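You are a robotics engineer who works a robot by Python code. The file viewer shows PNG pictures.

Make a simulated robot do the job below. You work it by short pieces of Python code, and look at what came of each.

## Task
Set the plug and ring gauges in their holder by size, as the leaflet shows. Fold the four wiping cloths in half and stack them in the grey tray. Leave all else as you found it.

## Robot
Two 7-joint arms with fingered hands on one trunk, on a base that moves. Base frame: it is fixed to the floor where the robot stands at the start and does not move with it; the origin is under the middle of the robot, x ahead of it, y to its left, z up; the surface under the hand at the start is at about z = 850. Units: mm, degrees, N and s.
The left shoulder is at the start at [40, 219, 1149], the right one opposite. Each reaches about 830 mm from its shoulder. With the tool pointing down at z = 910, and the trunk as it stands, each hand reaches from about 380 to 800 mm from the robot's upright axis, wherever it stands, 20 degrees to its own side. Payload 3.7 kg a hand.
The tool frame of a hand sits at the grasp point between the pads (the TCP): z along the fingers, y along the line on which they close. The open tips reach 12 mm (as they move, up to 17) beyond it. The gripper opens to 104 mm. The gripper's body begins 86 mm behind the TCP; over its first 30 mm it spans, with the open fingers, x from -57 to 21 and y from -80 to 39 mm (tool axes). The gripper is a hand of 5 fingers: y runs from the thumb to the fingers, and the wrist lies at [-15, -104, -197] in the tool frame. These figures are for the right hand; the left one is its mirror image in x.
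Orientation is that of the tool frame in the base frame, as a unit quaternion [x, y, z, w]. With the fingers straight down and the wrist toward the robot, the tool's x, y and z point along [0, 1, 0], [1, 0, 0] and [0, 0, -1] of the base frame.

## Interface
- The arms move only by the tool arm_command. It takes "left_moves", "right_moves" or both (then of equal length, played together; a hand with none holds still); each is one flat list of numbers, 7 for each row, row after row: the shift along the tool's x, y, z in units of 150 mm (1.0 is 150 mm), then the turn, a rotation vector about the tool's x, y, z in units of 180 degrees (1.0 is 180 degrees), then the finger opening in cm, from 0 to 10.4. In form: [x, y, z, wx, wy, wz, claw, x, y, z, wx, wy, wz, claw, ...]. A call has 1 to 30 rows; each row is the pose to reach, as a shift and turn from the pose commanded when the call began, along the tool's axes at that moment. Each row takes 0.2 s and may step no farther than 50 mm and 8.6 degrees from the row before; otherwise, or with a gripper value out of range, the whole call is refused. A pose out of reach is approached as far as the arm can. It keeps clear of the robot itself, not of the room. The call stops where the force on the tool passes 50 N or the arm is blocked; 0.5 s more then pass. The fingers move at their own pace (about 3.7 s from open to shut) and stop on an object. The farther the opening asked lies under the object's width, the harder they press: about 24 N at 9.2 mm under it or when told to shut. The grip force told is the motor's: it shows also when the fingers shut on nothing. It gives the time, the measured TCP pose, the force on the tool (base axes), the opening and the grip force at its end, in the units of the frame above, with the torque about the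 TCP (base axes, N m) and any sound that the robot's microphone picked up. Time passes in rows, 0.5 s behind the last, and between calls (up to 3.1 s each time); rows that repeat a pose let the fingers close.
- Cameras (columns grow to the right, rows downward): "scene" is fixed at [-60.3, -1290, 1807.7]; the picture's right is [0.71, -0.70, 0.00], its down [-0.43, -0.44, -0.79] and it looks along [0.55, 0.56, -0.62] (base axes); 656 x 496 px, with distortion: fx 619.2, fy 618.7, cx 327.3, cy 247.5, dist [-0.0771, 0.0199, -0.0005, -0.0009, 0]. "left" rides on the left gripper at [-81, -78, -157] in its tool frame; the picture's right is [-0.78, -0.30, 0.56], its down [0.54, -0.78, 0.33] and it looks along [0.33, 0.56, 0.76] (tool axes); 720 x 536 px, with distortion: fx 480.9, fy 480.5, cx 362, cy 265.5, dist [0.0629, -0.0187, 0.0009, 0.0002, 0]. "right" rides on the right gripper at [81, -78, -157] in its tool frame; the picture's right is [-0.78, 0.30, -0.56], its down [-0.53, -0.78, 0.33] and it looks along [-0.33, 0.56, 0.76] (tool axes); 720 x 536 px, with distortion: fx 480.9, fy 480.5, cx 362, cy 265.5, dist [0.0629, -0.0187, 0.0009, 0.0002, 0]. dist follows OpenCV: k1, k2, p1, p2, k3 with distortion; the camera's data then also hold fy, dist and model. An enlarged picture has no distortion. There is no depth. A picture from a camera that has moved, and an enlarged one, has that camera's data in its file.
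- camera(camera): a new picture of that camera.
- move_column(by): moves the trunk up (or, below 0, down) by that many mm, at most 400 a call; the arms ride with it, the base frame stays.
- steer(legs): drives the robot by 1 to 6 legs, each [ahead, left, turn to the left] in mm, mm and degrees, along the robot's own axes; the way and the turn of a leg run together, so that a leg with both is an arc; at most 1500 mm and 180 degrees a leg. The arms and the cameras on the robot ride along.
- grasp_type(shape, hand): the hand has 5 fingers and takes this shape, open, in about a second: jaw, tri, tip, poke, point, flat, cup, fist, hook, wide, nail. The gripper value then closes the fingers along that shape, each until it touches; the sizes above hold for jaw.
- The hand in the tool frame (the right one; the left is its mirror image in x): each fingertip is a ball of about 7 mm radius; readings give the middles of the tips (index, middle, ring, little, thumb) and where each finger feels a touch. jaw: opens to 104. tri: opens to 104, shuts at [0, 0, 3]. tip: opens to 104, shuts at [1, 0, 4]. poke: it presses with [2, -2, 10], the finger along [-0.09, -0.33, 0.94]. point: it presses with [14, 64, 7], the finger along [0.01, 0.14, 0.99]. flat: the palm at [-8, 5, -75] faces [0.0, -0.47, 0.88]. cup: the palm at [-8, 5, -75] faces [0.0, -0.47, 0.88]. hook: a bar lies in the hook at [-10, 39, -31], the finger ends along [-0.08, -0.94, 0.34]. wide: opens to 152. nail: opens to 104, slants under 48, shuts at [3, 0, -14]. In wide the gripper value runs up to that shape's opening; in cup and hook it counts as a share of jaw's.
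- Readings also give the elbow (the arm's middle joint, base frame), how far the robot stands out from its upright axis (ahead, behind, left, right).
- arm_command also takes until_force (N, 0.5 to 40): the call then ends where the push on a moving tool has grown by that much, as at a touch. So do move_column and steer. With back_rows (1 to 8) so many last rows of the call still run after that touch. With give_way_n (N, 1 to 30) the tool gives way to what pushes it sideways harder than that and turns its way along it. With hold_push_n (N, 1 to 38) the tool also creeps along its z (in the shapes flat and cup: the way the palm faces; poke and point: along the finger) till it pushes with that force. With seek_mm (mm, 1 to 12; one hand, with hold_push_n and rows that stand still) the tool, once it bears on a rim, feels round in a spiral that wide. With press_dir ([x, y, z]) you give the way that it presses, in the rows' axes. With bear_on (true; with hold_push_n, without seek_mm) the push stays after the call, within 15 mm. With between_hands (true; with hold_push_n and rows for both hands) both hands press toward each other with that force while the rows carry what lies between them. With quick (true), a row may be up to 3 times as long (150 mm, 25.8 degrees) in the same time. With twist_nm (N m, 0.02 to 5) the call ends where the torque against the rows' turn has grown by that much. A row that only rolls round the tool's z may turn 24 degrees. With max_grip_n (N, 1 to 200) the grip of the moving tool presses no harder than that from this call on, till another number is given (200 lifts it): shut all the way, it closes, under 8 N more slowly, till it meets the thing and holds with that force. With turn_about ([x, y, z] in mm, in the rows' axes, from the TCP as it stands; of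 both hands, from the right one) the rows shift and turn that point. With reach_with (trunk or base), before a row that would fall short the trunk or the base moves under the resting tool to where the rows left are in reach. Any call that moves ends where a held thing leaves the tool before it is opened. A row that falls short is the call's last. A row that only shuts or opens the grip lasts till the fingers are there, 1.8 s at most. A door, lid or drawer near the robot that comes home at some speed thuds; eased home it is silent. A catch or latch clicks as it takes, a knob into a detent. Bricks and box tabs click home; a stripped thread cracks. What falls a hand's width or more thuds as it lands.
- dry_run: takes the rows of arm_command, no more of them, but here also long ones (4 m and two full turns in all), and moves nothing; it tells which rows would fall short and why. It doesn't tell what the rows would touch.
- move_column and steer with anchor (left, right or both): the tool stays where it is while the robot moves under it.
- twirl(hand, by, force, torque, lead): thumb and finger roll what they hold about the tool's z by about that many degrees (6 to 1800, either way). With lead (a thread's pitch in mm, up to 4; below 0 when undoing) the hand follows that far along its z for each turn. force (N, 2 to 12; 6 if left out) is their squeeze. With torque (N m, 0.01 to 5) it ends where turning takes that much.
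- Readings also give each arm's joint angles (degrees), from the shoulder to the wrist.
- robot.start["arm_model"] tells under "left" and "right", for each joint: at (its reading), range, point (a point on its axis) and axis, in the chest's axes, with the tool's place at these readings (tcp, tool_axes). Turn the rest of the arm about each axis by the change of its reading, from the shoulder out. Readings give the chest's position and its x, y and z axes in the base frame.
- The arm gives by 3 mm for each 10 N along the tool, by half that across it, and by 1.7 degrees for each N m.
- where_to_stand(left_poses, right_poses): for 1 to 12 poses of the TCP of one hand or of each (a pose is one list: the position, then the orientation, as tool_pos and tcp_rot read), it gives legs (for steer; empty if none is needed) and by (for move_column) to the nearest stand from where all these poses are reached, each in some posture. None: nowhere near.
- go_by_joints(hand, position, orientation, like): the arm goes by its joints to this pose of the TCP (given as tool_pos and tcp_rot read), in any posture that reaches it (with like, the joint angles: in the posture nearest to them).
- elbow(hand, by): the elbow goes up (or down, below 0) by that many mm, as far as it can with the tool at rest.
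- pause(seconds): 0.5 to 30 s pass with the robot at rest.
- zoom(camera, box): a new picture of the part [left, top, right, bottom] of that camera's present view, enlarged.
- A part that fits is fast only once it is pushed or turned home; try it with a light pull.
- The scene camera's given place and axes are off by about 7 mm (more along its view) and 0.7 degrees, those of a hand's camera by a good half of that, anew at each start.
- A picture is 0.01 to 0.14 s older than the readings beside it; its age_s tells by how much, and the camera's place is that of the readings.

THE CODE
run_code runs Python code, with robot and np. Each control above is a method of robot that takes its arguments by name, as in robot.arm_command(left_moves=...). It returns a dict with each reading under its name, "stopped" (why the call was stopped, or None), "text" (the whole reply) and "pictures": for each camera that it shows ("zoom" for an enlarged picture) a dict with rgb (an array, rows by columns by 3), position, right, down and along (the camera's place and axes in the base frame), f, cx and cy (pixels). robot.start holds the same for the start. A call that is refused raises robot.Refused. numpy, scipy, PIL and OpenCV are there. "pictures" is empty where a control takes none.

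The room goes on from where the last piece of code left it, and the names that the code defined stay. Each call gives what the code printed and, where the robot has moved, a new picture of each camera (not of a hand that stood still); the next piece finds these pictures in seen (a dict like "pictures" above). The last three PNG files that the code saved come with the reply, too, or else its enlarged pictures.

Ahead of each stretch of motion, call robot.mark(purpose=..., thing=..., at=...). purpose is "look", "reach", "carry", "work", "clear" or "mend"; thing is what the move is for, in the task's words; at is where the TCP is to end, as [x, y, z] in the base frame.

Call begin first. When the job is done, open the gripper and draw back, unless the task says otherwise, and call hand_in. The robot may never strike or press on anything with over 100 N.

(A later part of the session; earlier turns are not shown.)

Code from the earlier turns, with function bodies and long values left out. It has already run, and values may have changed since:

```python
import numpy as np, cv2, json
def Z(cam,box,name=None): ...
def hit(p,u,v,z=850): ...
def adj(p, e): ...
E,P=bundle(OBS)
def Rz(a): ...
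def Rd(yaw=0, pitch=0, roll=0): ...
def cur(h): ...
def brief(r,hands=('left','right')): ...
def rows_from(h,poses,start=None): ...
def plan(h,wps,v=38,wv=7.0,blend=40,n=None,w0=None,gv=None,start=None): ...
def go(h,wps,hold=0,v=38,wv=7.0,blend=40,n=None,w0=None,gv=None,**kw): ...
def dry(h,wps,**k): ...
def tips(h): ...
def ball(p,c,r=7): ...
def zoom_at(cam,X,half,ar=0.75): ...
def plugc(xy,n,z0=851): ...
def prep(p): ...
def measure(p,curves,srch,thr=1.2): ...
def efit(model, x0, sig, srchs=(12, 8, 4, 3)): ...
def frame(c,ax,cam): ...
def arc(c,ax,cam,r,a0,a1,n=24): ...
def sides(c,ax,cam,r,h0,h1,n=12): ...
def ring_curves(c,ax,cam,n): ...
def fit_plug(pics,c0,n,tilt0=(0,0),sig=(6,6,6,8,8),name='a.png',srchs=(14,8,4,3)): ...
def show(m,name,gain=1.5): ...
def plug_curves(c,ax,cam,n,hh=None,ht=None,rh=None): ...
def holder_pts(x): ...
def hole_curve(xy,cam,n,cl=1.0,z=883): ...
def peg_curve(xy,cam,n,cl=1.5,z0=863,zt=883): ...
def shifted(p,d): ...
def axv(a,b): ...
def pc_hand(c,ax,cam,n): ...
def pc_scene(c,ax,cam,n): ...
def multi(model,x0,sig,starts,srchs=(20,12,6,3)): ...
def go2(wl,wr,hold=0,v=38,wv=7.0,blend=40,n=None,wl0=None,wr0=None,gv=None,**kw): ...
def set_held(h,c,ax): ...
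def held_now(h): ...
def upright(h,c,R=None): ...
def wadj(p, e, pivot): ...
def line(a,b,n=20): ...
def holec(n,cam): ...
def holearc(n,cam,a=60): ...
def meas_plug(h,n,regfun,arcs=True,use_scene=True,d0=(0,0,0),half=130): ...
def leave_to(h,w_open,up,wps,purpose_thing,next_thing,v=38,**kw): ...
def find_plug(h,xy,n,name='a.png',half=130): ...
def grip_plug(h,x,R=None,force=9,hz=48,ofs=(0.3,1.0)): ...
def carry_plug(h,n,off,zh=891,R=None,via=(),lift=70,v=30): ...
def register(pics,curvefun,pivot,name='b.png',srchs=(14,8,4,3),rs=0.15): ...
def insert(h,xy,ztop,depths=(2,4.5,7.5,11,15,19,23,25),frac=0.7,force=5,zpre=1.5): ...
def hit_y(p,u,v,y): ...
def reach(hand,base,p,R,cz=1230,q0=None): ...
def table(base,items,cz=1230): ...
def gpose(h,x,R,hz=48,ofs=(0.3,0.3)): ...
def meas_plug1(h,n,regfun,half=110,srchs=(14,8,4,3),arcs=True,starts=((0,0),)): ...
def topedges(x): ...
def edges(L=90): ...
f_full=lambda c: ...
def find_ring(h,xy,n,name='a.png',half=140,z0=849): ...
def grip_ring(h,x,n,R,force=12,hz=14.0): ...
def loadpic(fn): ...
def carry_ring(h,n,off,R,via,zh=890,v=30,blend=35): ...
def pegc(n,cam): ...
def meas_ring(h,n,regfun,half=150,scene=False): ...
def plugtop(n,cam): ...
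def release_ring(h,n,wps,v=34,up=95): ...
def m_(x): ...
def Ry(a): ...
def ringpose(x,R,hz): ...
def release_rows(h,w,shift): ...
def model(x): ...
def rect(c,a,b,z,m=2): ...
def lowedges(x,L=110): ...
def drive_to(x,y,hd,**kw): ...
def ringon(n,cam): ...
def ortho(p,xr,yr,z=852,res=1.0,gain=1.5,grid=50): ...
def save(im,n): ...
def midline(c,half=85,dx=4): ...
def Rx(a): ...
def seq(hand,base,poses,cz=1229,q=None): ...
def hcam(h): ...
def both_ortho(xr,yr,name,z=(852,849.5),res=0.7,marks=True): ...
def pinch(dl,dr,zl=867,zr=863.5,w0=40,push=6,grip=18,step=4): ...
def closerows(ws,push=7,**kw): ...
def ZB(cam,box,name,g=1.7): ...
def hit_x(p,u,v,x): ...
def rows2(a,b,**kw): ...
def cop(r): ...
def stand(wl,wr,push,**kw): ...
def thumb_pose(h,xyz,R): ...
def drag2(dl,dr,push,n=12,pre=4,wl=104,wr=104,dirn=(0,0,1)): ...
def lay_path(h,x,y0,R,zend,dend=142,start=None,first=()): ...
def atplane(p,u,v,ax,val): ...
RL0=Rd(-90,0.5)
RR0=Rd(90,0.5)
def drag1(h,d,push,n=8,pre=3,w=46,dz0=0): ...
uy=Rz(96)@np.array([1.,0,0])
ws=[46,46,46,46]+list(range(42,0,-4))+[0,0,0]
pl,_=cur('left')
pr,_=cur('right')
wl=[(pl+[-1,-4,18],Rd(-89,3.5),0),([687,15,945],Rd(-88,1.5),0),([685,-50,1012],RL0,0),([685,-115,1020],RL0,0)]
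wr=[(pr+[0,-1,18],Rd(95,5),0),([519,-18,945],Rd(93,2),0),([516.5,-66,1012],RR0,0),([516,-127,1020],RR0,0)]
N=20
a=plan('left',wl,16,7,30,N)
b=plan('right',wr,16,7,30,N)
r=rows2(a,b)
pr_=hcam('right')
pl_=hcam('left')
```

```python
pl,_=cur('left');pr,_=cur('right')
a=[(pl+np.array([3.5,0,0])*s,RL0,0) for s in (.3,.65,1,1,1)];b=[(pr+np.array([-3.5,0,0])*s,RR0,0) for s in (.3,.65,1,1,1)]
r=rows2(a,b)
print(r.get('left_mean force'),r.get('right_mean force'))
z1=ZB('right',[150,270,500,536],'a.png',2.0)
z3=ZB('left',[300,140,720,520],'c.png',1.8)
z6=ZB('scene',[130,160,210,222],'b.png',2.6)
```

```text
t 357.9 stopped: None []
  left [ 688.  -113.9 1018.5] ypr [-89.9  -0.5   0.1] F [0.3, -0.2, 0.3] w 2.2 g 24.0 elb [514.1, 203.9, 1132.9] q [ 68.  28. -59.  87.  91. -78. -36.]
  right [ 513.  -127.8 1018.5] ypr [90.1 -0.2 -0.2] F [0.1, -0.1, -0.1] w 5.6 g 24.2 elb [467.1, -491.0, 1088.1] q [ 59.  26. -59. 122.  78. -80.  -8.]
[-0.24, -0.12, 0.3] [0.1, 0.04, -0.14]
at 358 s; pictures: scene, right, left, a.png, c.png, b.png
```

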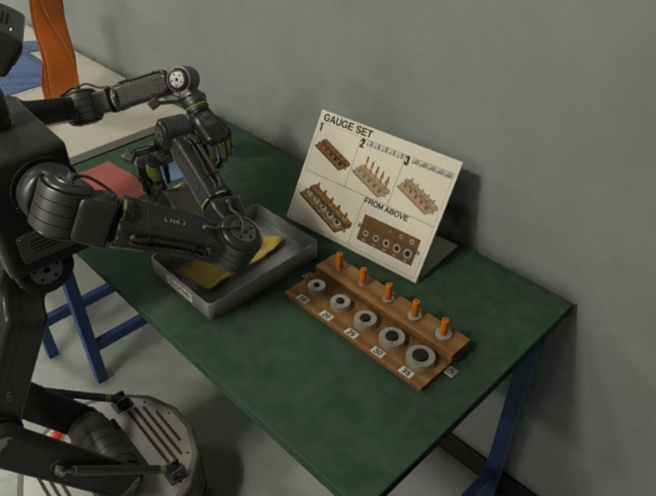

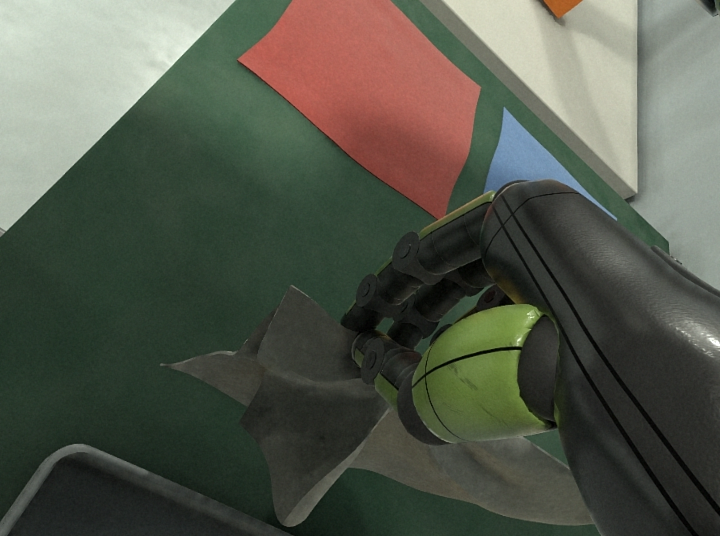

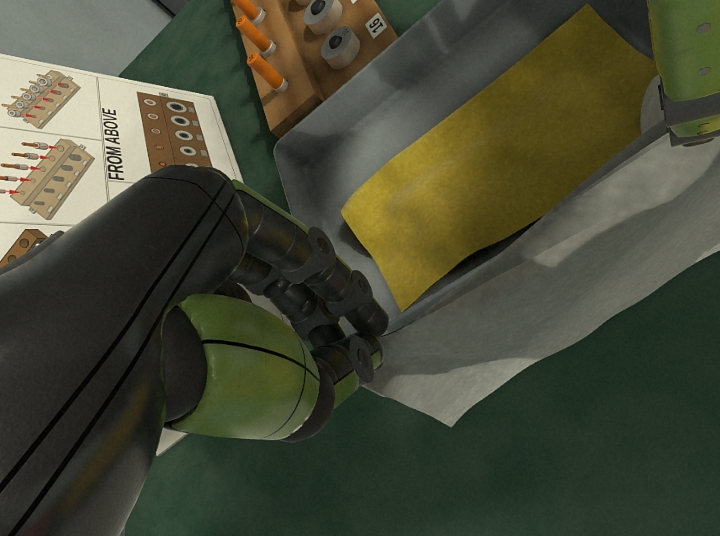

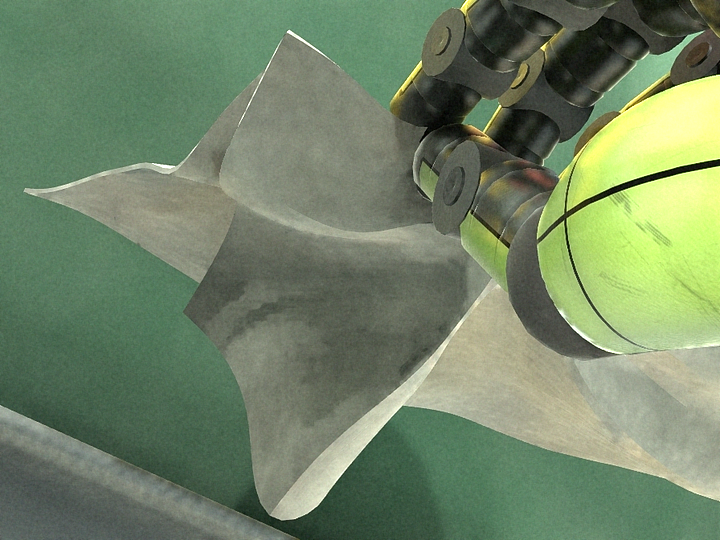

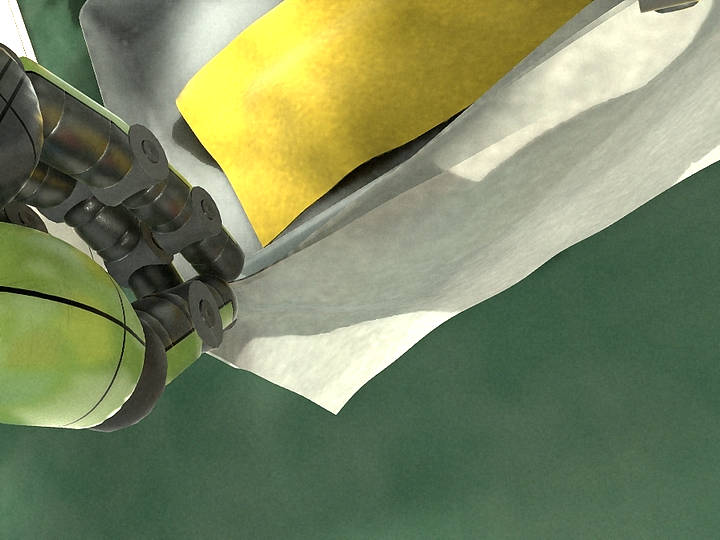

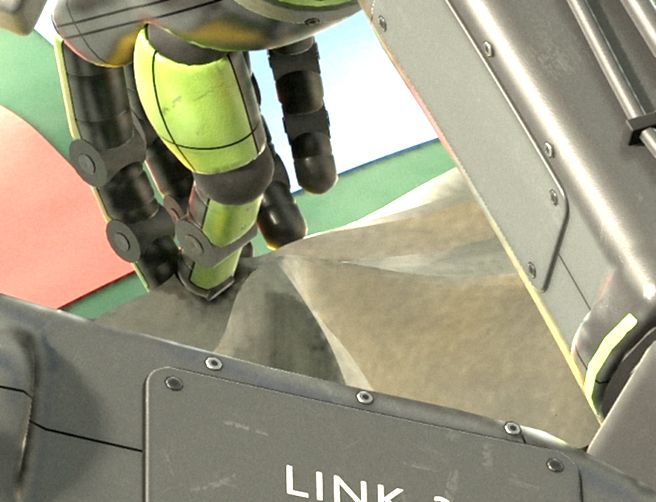

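```python
robot.mark(purpose='mend',thing='white wiping cloth',at=[688,55,872])
pl,_=cur('left');pr,_=cur('right')
prof=[(35,995),(80,958),(120,915),(150,886),(172,873)]
wl=[([688,-114+d,z],RL0,0) for d,z in prof];wr=[([513,-128+d*0.97,z],RR0,0) for d,z in prof]
r=go2(wl,wr,v=16,blend=20)
pr,_=cur('right')
b=[(pr+[0,dy,dz],Rd(90,0.5),w) for dy,dz,w in [(2,0,14),(7,1,28),(13,2,38),(16,6,44),(14,18,46),(4,28,46),(-16,30,46),(-40,30,46),(-58,28,46),(-66,26,46)]]
r=brief(robot.arm_command(right_moves=rows_from('right',b)),('right',))
both_ortho((430,790),(-160,150),'o.png')
z1=ZB('right',[120,150,560,480],'a.png',1.6)
z2=ZB('scene',[160,170,250,238],'b.png',1.8)
```

```text
t 362.7 stopped: None []
  left [688.9  58.1 873.1] ypr [-90.3  -0.5  -0.1] F [-0.3, -0.5, 0.1] w 2.2 g 24.0 elb [436.1, 285.0, 1087.8] q [ 50.  45. -55.  79.  97. -72. -68.]
  right [513.1  40.4 873.6] ypr [89.7 -0.8  0.1] F [0.0, -0.3, 0.1] w 5.6 g 24.0 elb [459.0, -350.9, 1024.0] q [ 49.   0. -76.  92.  55. -64. -11.]
t 365.1 stopped: None []
  right [512.9 -25.8 899.2] ypr [90.2 -0.5 -0.3] F [0.1, 0.2, -0.2] w 43.7 g 0.1 elb [477.0, -420.0, 1059.2] q [ 56.  13. -80. 105.  62. -62.  -7.]
left tcp in its camera world [686.1  57.9 872. ]
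right tcp in its camera world [512.6 -22.  898.2]
at 365 s; pictures: scene, right, left, o.png, a.png, b.png
```

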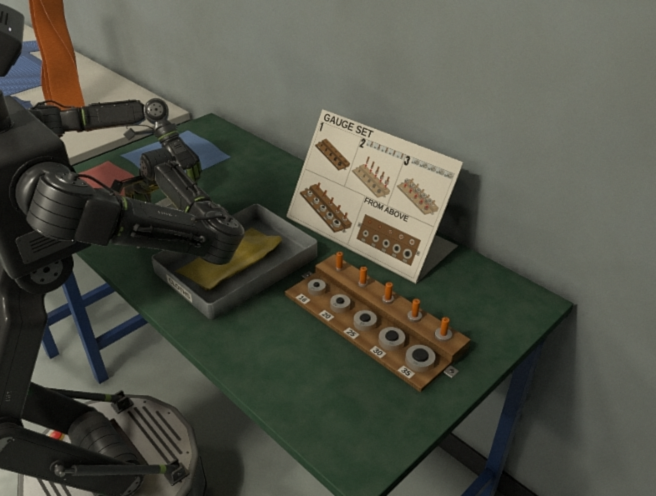

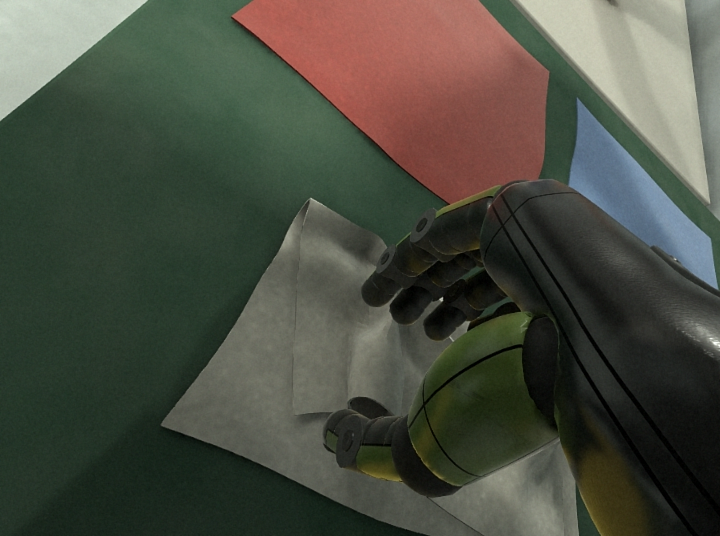

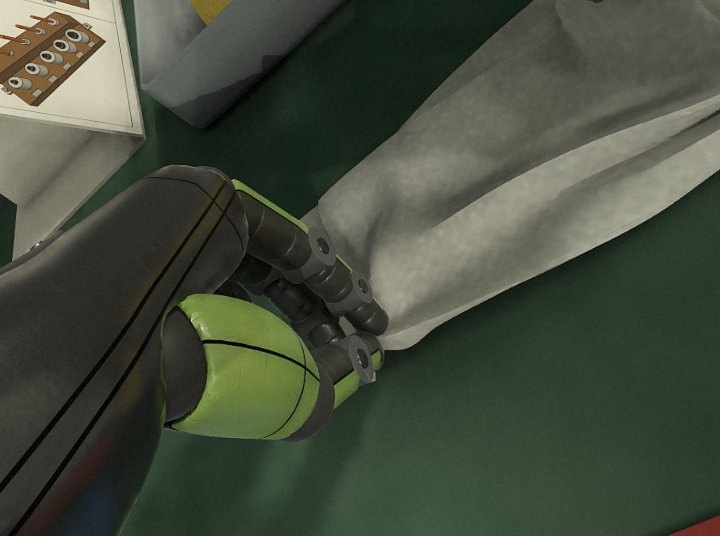

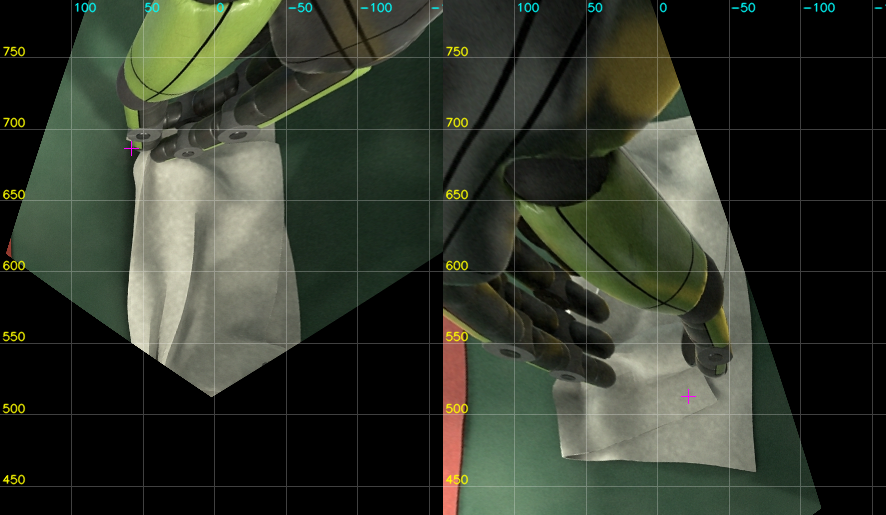

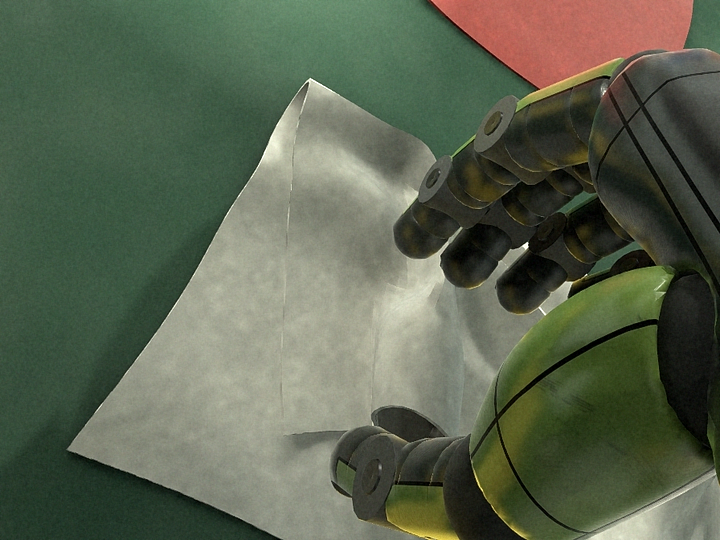

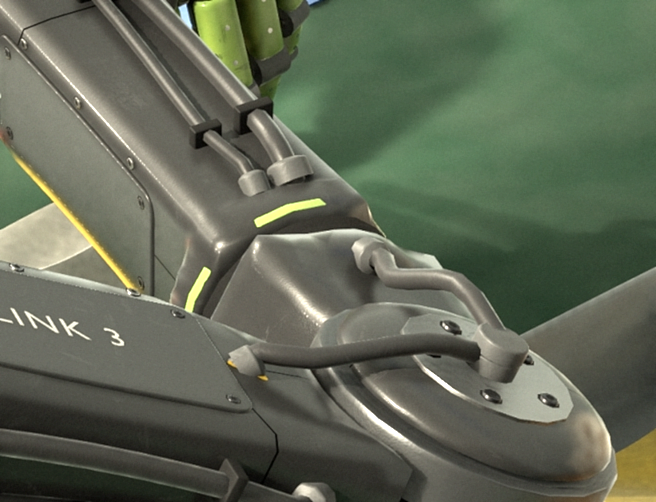

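```python
Rq=Rd(90,-3,-10)
tipi=np.array([6,30,4.])
c=np.array([512,-25-3.8,866]);p=c-Rq@tipi;print(p)
r=go('right',[(p+[0,2,14],Rq,46),(p+[0,0,-2],Rq,46)],v=12,blend=10)
print(tips('right').round(0))
r=drag1('right',(-43,-23),3,n=11,pre=3,dz0=-2)
both_ortho((430,790),(-160,150),'o.png')
z1=ZB('right',[120,100,620,475],'a.png',1.6)
z2=ZB('scene',[160,170,250,238],'b.png',1.8)
```

```text
[517.2 -58.5 872.5]
t 366.7 stopped: None []
  right [517.4 -58.4 870.8] ypr [90.   3.  -9.8] F [-0.3, 0.0, 0.3] w 43.7 g 0.1 elb [465.1, -443.8, 1051.9] q [ 55.  17. -84. 111.  49. -62.  -5.]
[[513. -29. 864.]
 [529. -28. 867.]
 [545. -28. 874.]
 [557. -26. 888.]
 [518. -89. 869.]]
t 369.9 stopped: None []
  right [476.5 -80.7 865.4] ypr [ 89.8   2.5 -10. ] F [2.1, 1.6, 4.1] w 45.9 g 0.1 elb [444.9, -470.1, 1040.0] q [ 51.  22. -86. 120.  43. -64.  -0.]
left tcp in its camera world [686.   57.9 872. ]
right tcp in its camera world [476.4 -76.9 864.2]
at 370 s; pictures: scene, right, o.png, a.png, b.png
```

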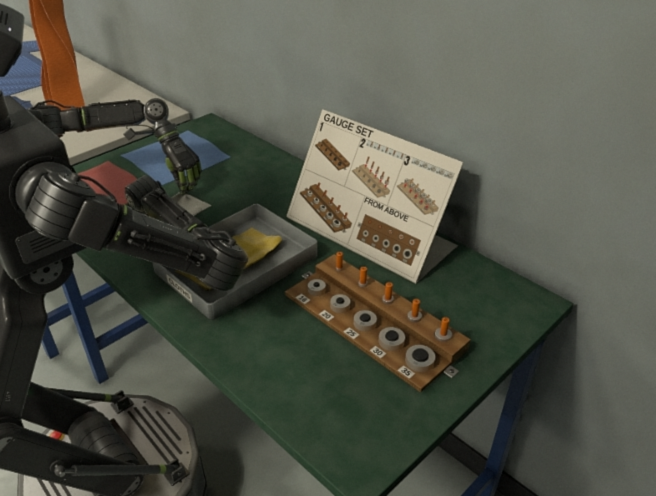

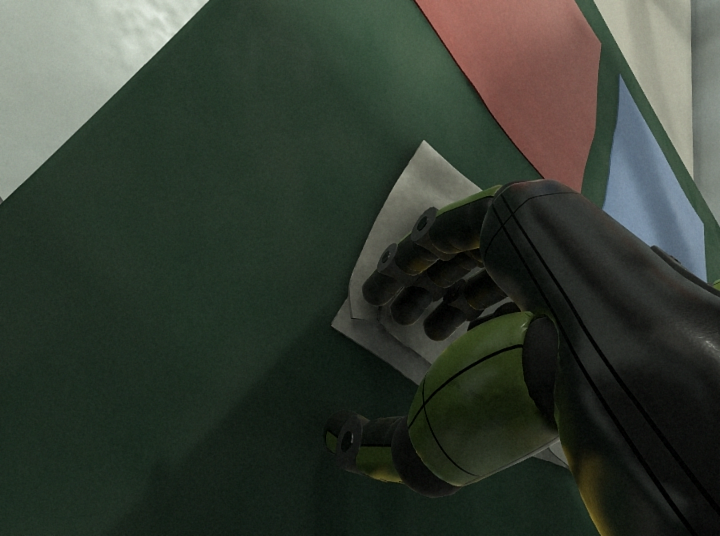

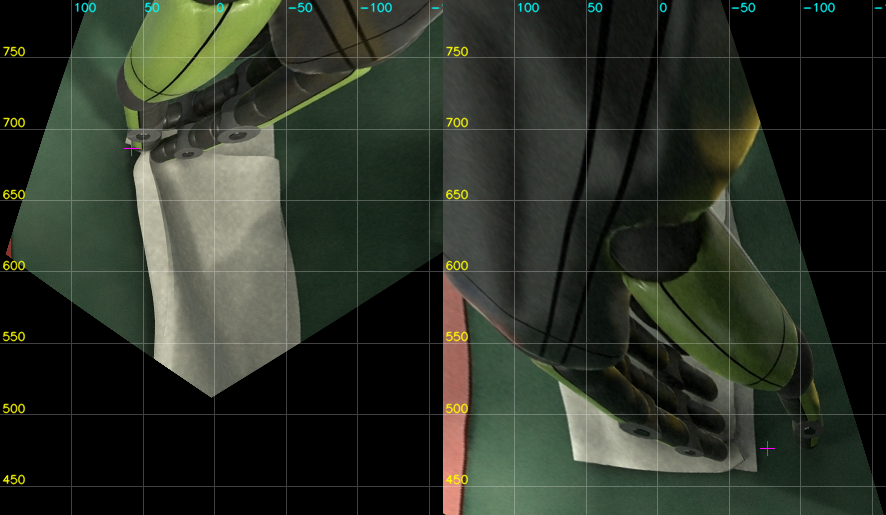

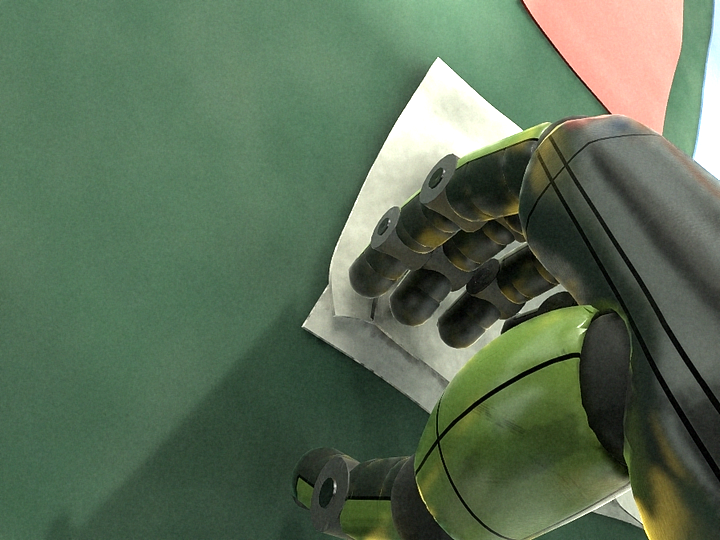

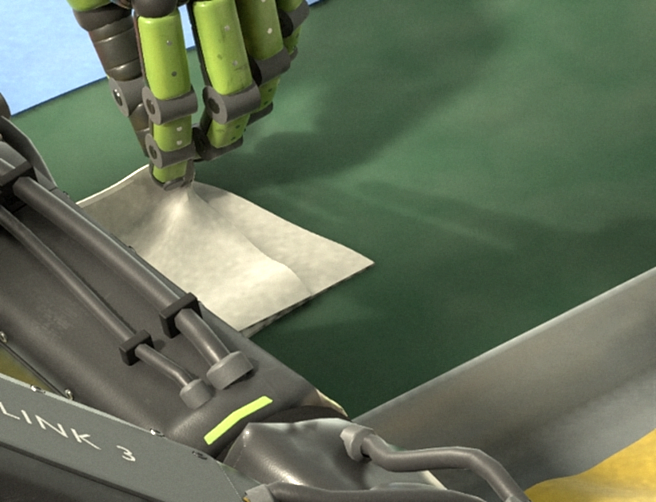

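```python
z2=ZB('scene',[178,190,216,219],'b.png',1.9)
z3=ZB('left',[270,130,470,370],'c.png',2.4)
save(ortho(adj(Z('scene',[160,170,250,238]),E['s']),(600,760),(-110,90),853,0.3,gain=1.7),'o.png')
```

```text
at 370 s; pictures: b.png, c.png, o.png
```

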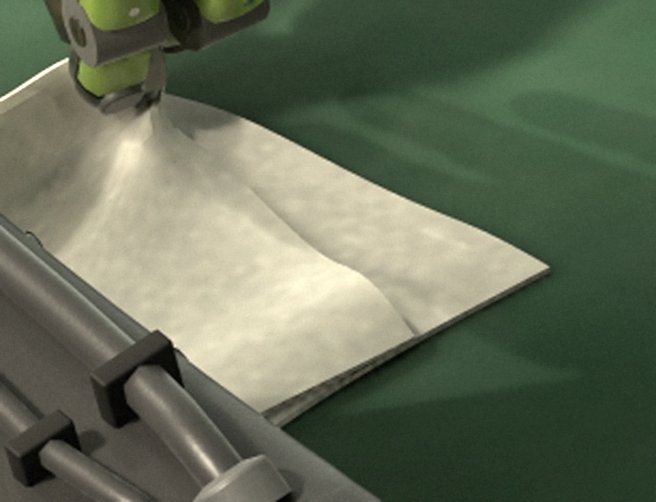

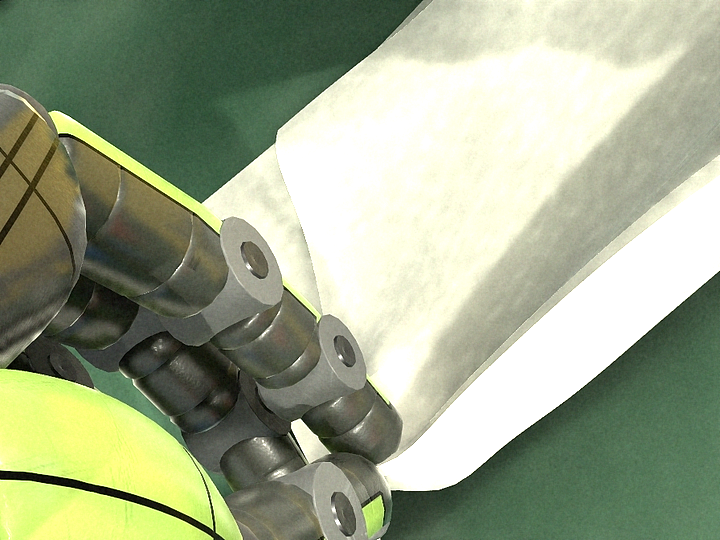

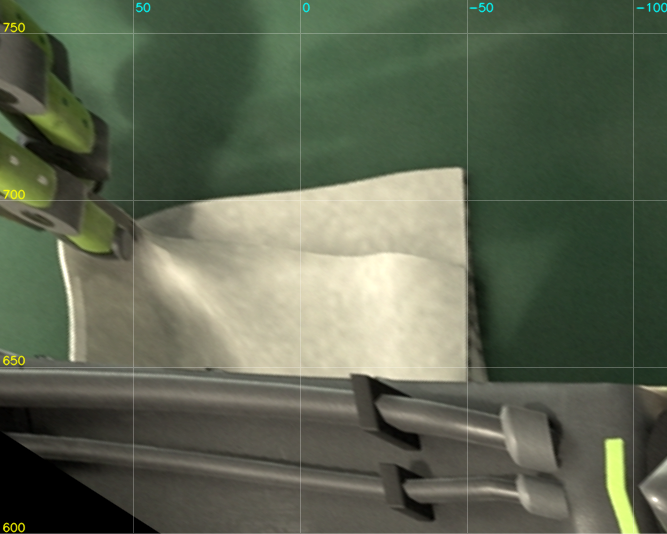

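```python
pr,Rr=cur('right')
r=go('right',[(pr+[0,0,12],Rr,46),(pr+[10,14,50],Rd(90,0,-3),46)],v=16,blend=10)
both_ortho((430,790),(-160,150),'o.png',res=0.55)
z1=ZB('right',[150,180,450,405],'a.png',1.9)
z3=ZB('left',[400,0,720,240],'c.png',1.7)
```

```text
t 371.5 stopped: None []
  right [485.  -67.2 913.5] ypr [90.1  0.3 -2.6] F [0.0, 0.0, -0.3] w 45.4 g 0.1 elb [465.9, -459.1, 1061.0] q [ 56.  20. -80. 118.  59. -65.  -2.]
left tcp in its camera world [686.1  57.8 872. ]
right tcp in its camera world [484.7 -63.4 912.5]
at 371 s; pictures: scene, right, o.png, a.png, c.png
```

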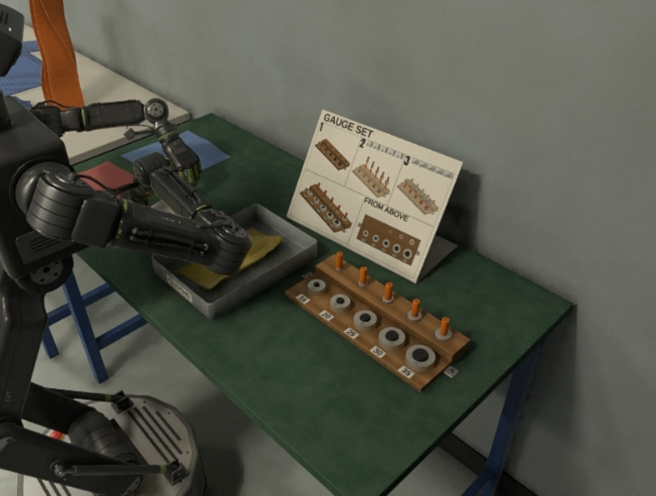

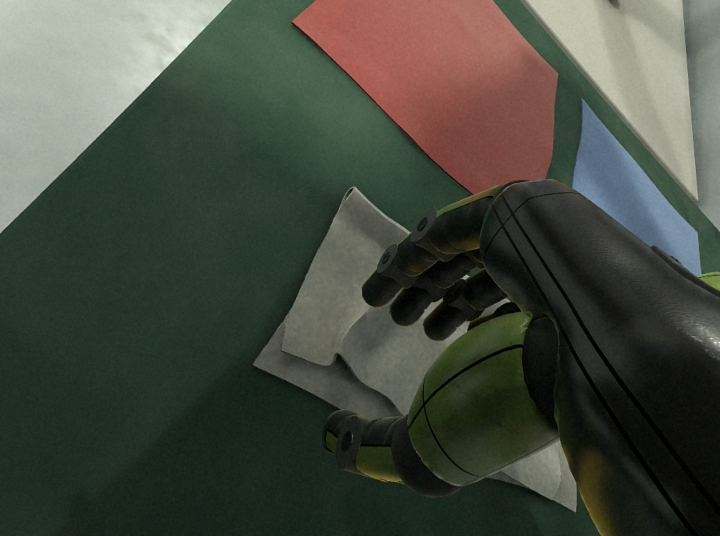

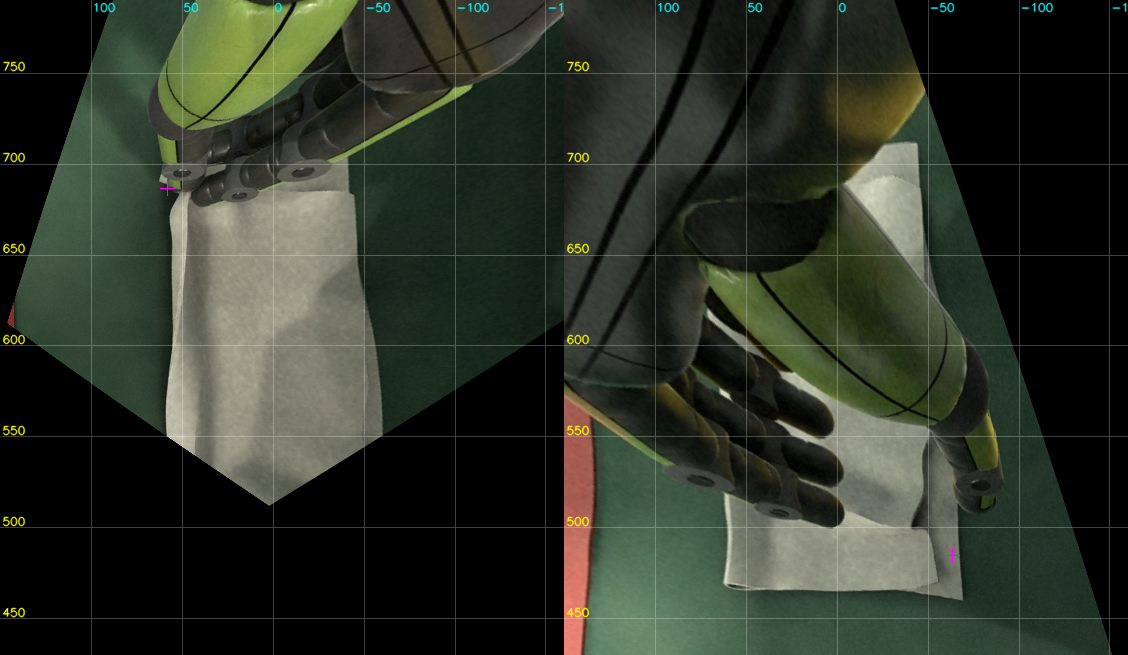

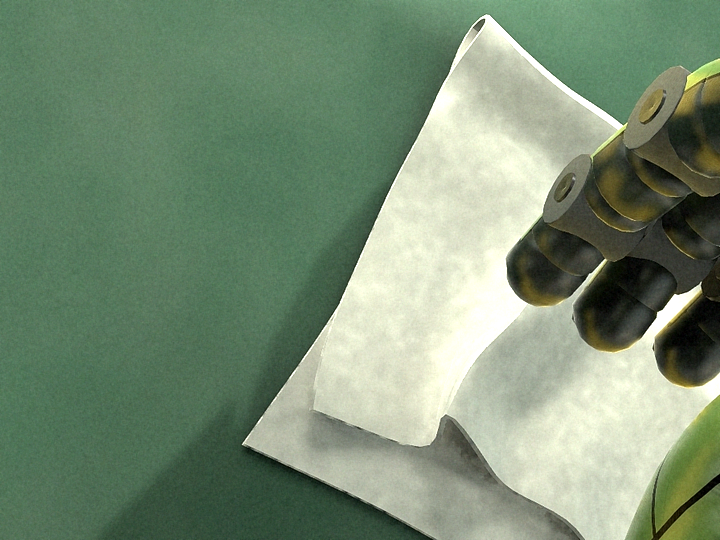

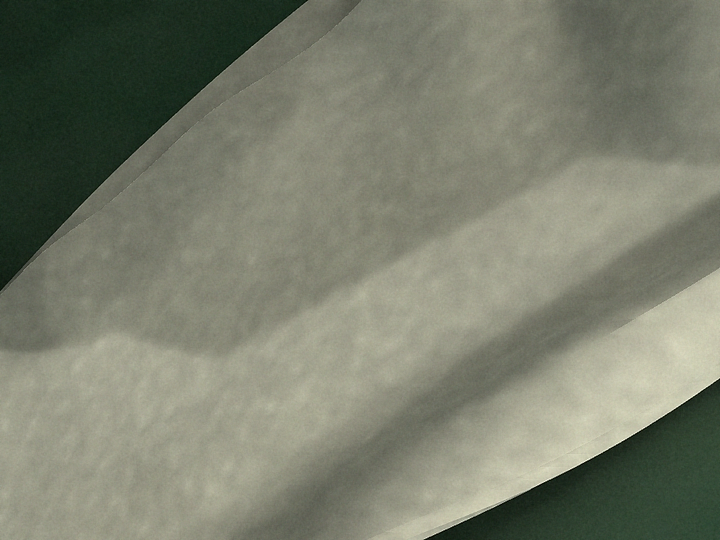

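```python
c=np.array([479,-36-3.8,866]);p=c-Rq@tipi;print(p)
r=go('right',[(p+[0,0,14],Rq,46),(p+[0,0,-2],Rq,46)],v=14,blend=10)
r=drag1('right',(-11,-15),3,n=5,pre=3,dz0=-2)
pr,Rr=cur('right')
RRp=Rd(90,4)
r=go('right',[(pr+[0,1,22],Rq,46),([500,10,897],Rd(90,1,-4),46),([510,56,893],RRp,46)],v=22,blend=15)
both_ortho((430,790),(-160,150),'o.png',res=0.55)
z1=ZB('right',[120,230,520,530],'a.png',1.9)
```

```text
[484.2 -69.5 872.5]
t 373.5 stopped: None []
  right [484.1 -70.  870. ] ypr [ 89.9   3.  -10. ] F [-0.1, -0.3, -0.1] w 45.4 g 0.1 elb [452.9, -457.1, 1042.1] q [ 52.  20. -86. 118.  44. -64.  -0.]
t 375.7 stopped: None []
  right [475.1 -84.1 865.7] ypr [ 89.8   2.7 -10.1] F [1.9, 1.9, 3.9] w 46.5 g 0.0 elb [442.8, -472.0, 1040.0] q [ 51.  23. -86. 121.  42. -64.  -0.]
t 378.1 stopped: None []
  right [509.   55.2 890.1] ypr [90.5 -3.6  0.2] F [-0.2, -0.4, -0.5] w 45.9 g 0.0 elb [473.9, -349.9, 1044.0] q [ 54.   0. -80.  93.  59. -59.  -8.]
left tcp in its camera world [686.2  58.  872. ]
right tcp in its camera world [508.7  59.1 889.3]
at 378 s; pictures: scene, right, o.png, a.png
```

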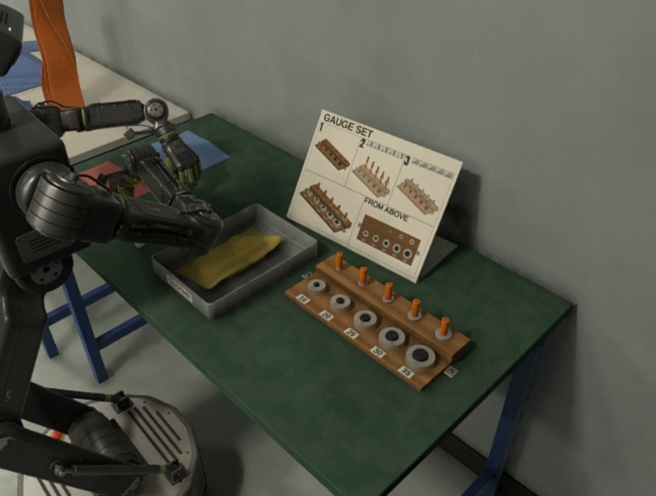

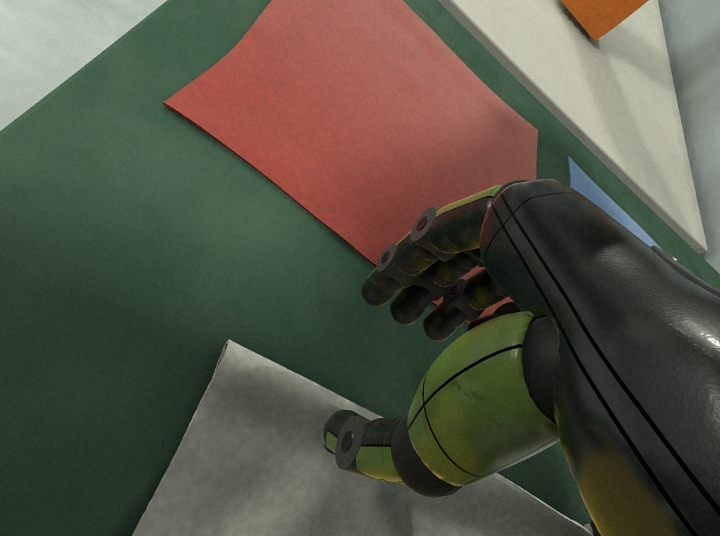

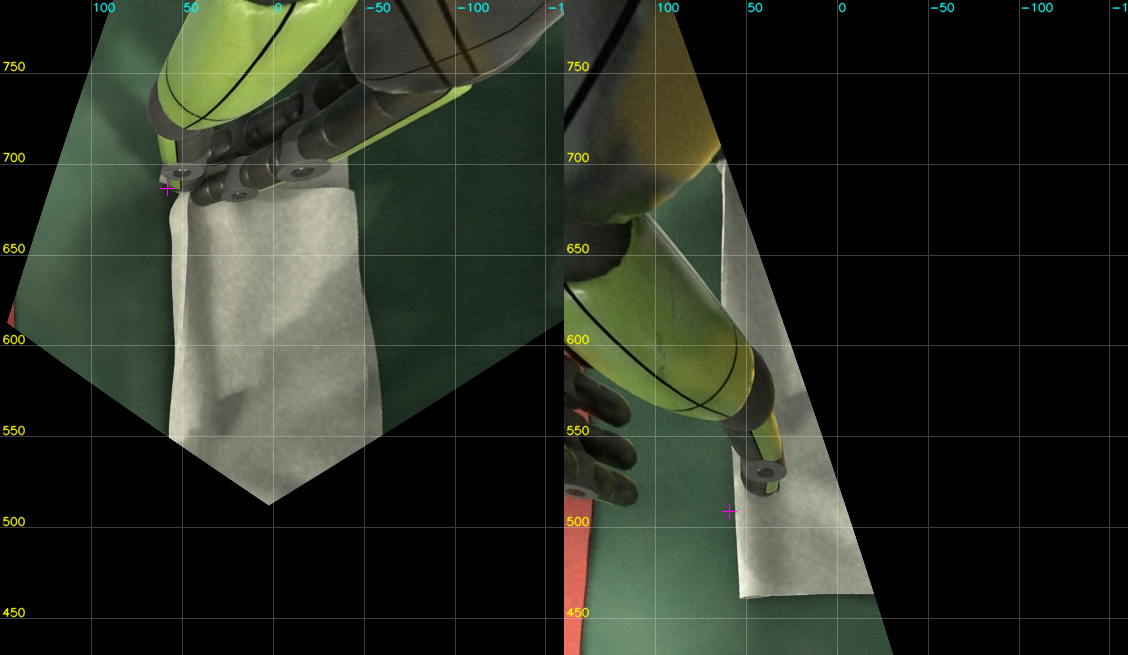

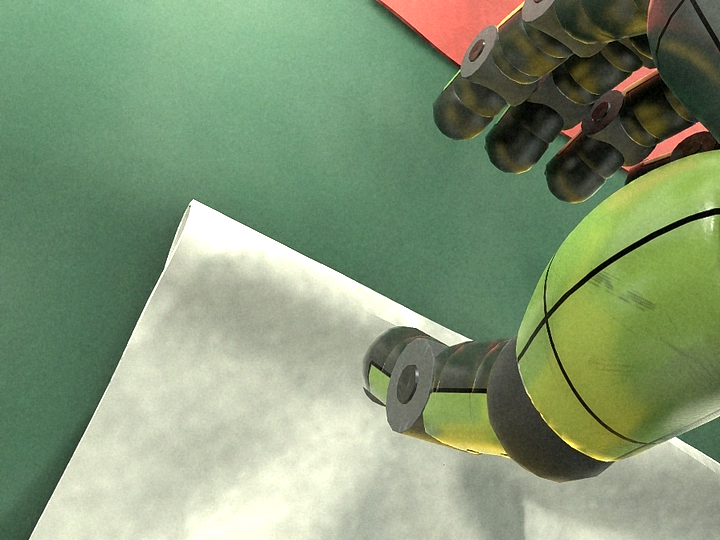

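```python
r=go('right',[([509,56,866],RRp,46)],v=12)
r=drag1('right',(0,-8),3,n=4,pre=3,dz0=-1.5)
both_ortho((430,790),(-160,150),'o.png',res=0.55)
z1=ZB('right',[160,250,460,475],'a.png',1.6)
print(tips('right').round(0))
```

```text
t 379.4 stopped: None []
  right [508.6  55.5 866.5] ypr [89.9 -3.9 -0.1] F [0.0, -0.2, 0.0] w 45.9 g 0.2 elb [466.1, -351.1, 1033.0] q [ 51.   0. -81.  91.  57. -57.  -9.]
t 381.5 stopped: None []
  right [508.8  48.  865.7] ypr [89.8 -3.9 -0.1] F [-0.1, 2.0, 4.3] w 44.5 g 0.0 elb [465.9, -359.0, 1032.0] q [ 51.   2. -81.  92.  57. -57.  -9.]
left tcp in its camera world [686.   58.2 872. ]
right tcp in its camera world [508.5  51.9 865. ]
[[503.  77. 863.]
 [520.  79. 865.]
 [537.  78. 868.]
 [551.  79. 880.]
 [509.  20. 861.]]
at 382 s; pictures: scene, right, o.png, a.png
```

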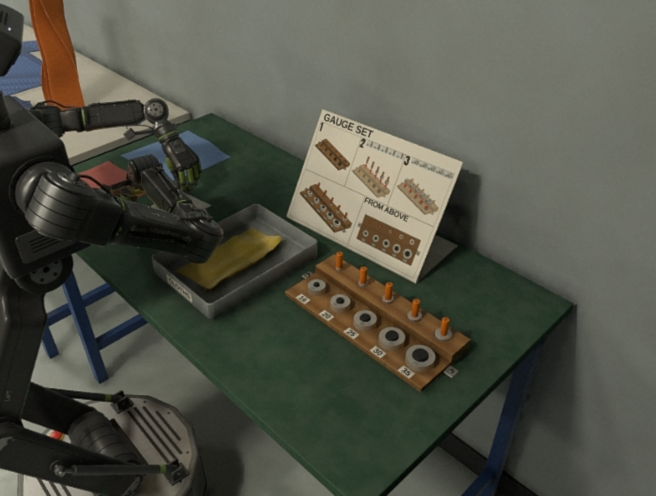

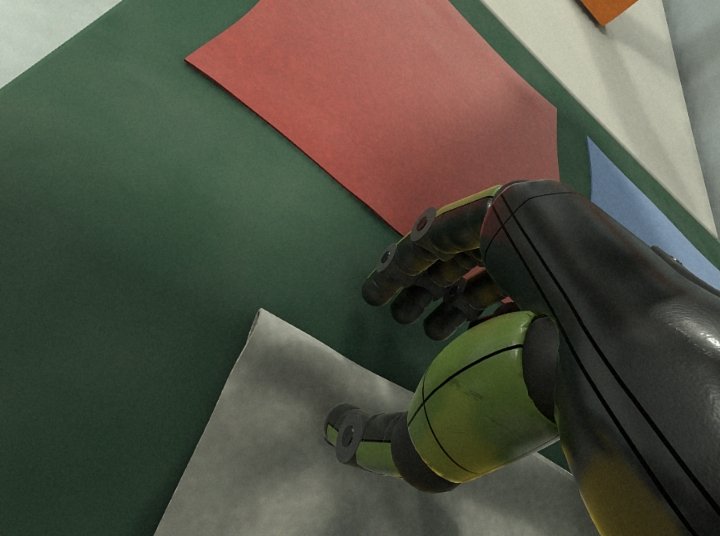

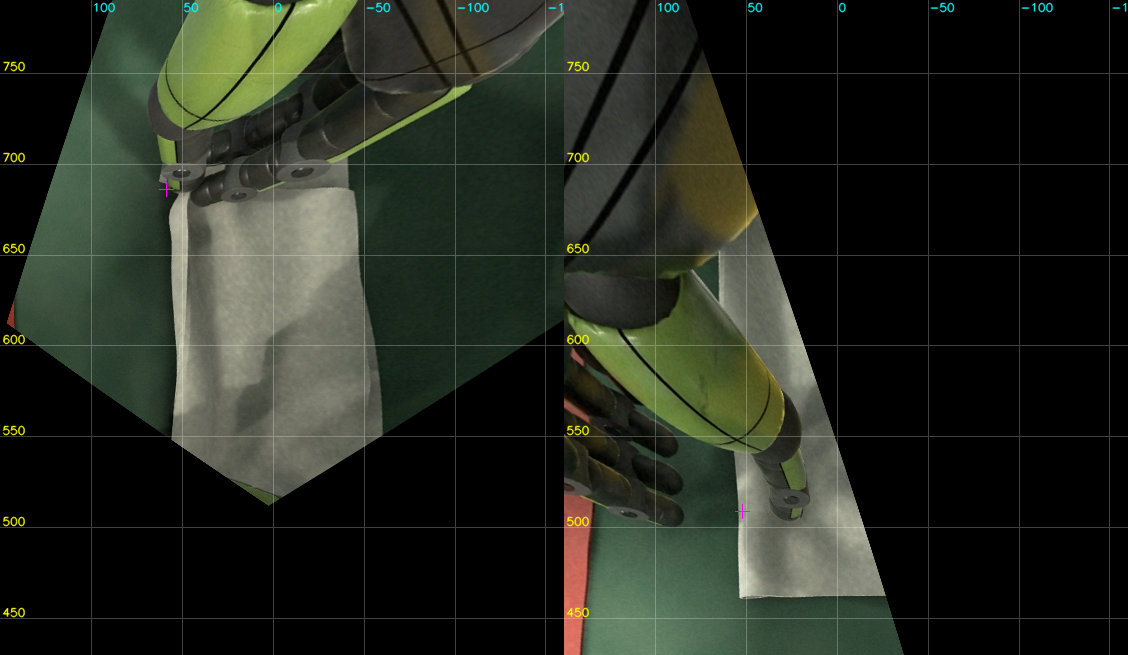

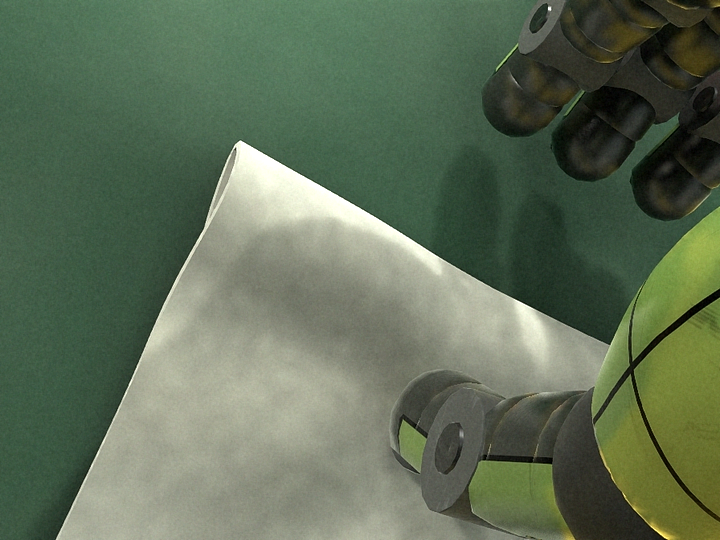

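```python
r=drag1('right',(0,-12),3,n=5,pre=1,dz0=0)
both_ortho((430,790),(-160,150),'o.png',res=0.55)
z1=ZB('right',[160,230,460,455],'a.png',1.6)
print(tips('right').round(0))
```

```text
t 383.2 stopped: None []
  right [508.8  35.9 865.8] ypr [89.8 -3.8 -0.2] F [0.0, 1.5, 2.5] w 46.2 g 0.2 elb [465.0, -371.1, 1032.0] q [ 51.   4. -81.  94.  57. -57.  -9.]
left tcp in its camera world [686.2  57.9 871.9]
right tcp in its camera world [508.5  39.8 865.1]
[[503.  65. 863.]
 [520.  67. 865.]
 [537.  66. 868.]
 [551.  66. 880.]
 [508.   6. 861.]]
at 383 s; pictures: scene, right, o.png, a.png
```

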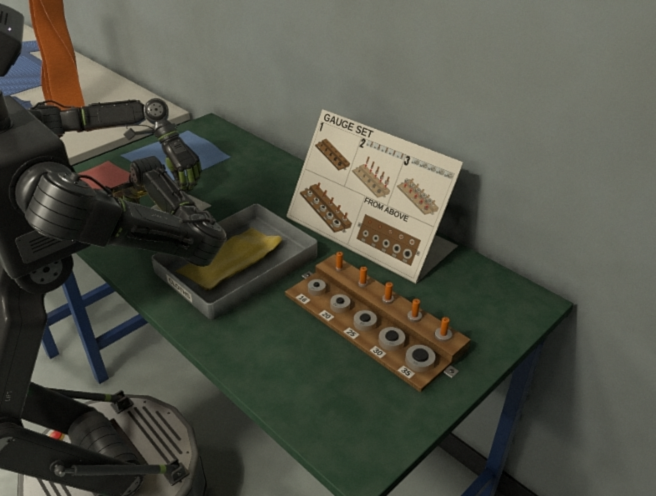

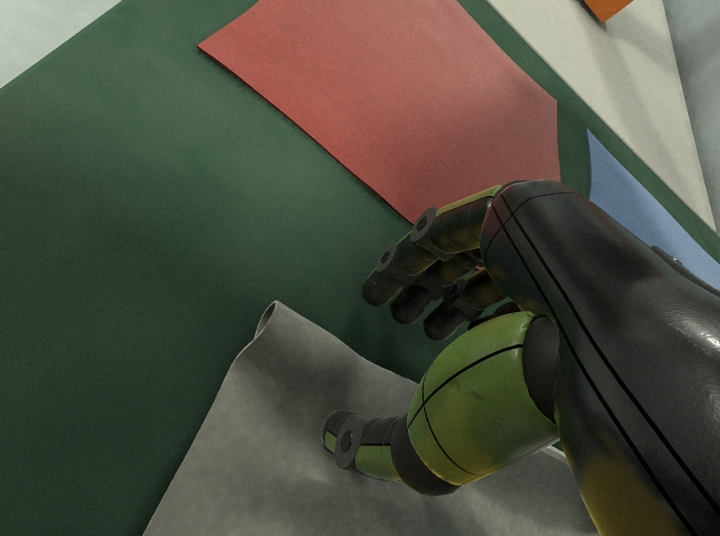

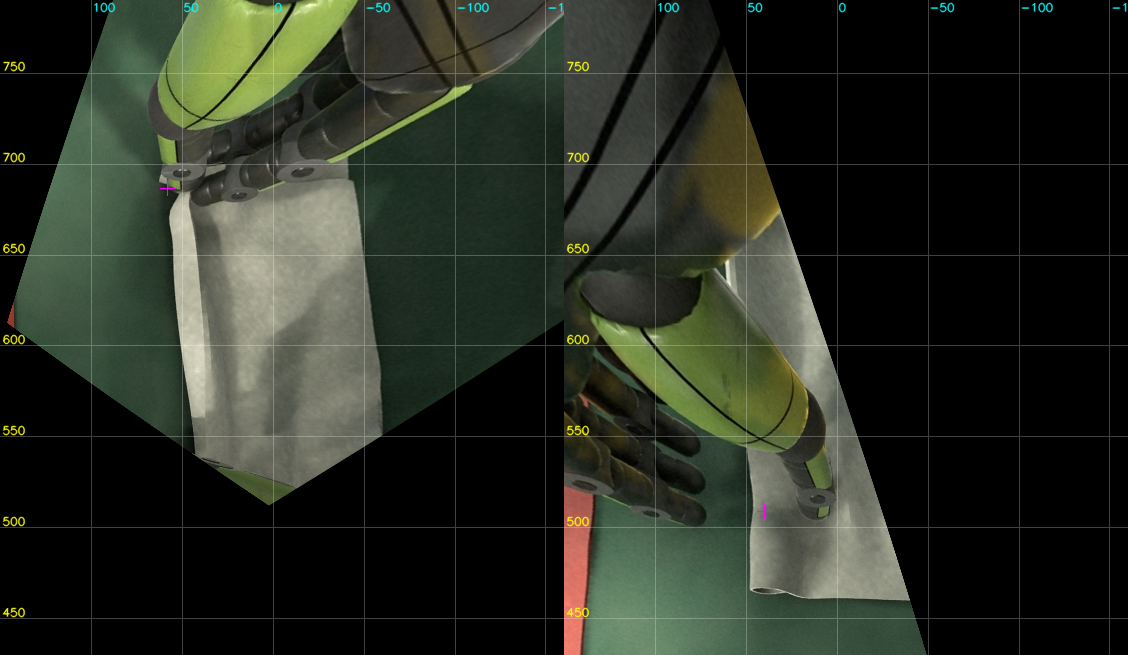

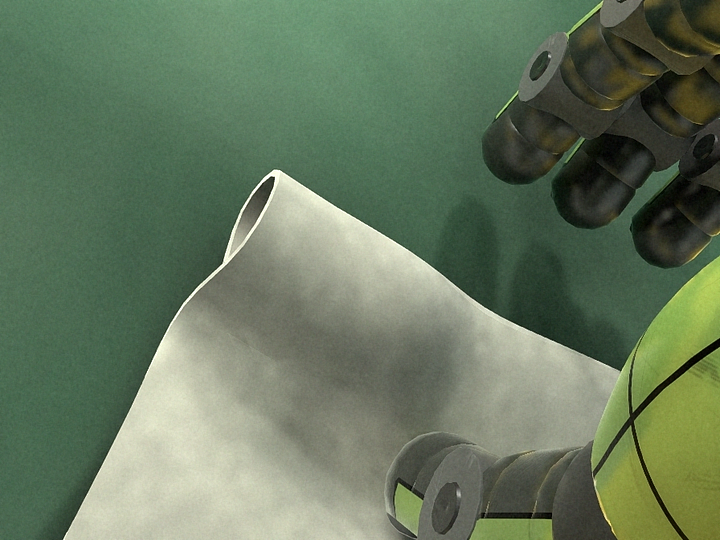

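```python
pr,Rr=cur('right')
prof=[(46,0,2,-1),(46,0,0.5,-2),(42,-2,0,-2),(38,-4,0,-2),(34,-6,0,-2),(30,-8,0,-2),(26,-10,0.5,-2),(22,-12,1,-2),(18,-14,1.5,-2),(14,-14.5,2,-2),(10,-13.5,2.5,-2),(6,-12.5,3,-2),(2,-12,3,-2),(0,-12,3,-2),(0,-12,3,-2),(0,-12,3,-2)]
b=[(pr+[0,dy,dz],Rd(90,p),w) for w,dy,p,dz in prof]
r=brief(robot.arm_command(right_moves=rows_from('right',b),hold_push_n=4),('right',))
print(r['right_fingertips'])
both_ortho((430,790),(-160,150),'o.png',res=0.55)
z1=ZB('right',[200,240,500,465],'a.png',1.6)
```

```text
t 387.0 stopped: None []
  right [508.6  24.5 861.2] ypr [89.8 -3.3  0.2] F [-0.8, -1.9, 4.6] w 8.1 g 24.1 elb [463.1, -379.1, 1030.9] q [ 51.   5. -81.  95.  58. -57. -10.]
[[4.5, 11.4, 3.7], [-11.4, 10.8, 3.0], [-27.8, 6.6, 1.1], [-42.4, 9.6, -12.2], [-0.1, -2.2, -0.7]]
left tcp in its camera world [685.8  57.8 872.1]
right tcp in its camera world [508.3  28.4 860.4]
at 387 s; pictures: scene, right, o.png, a.png
```

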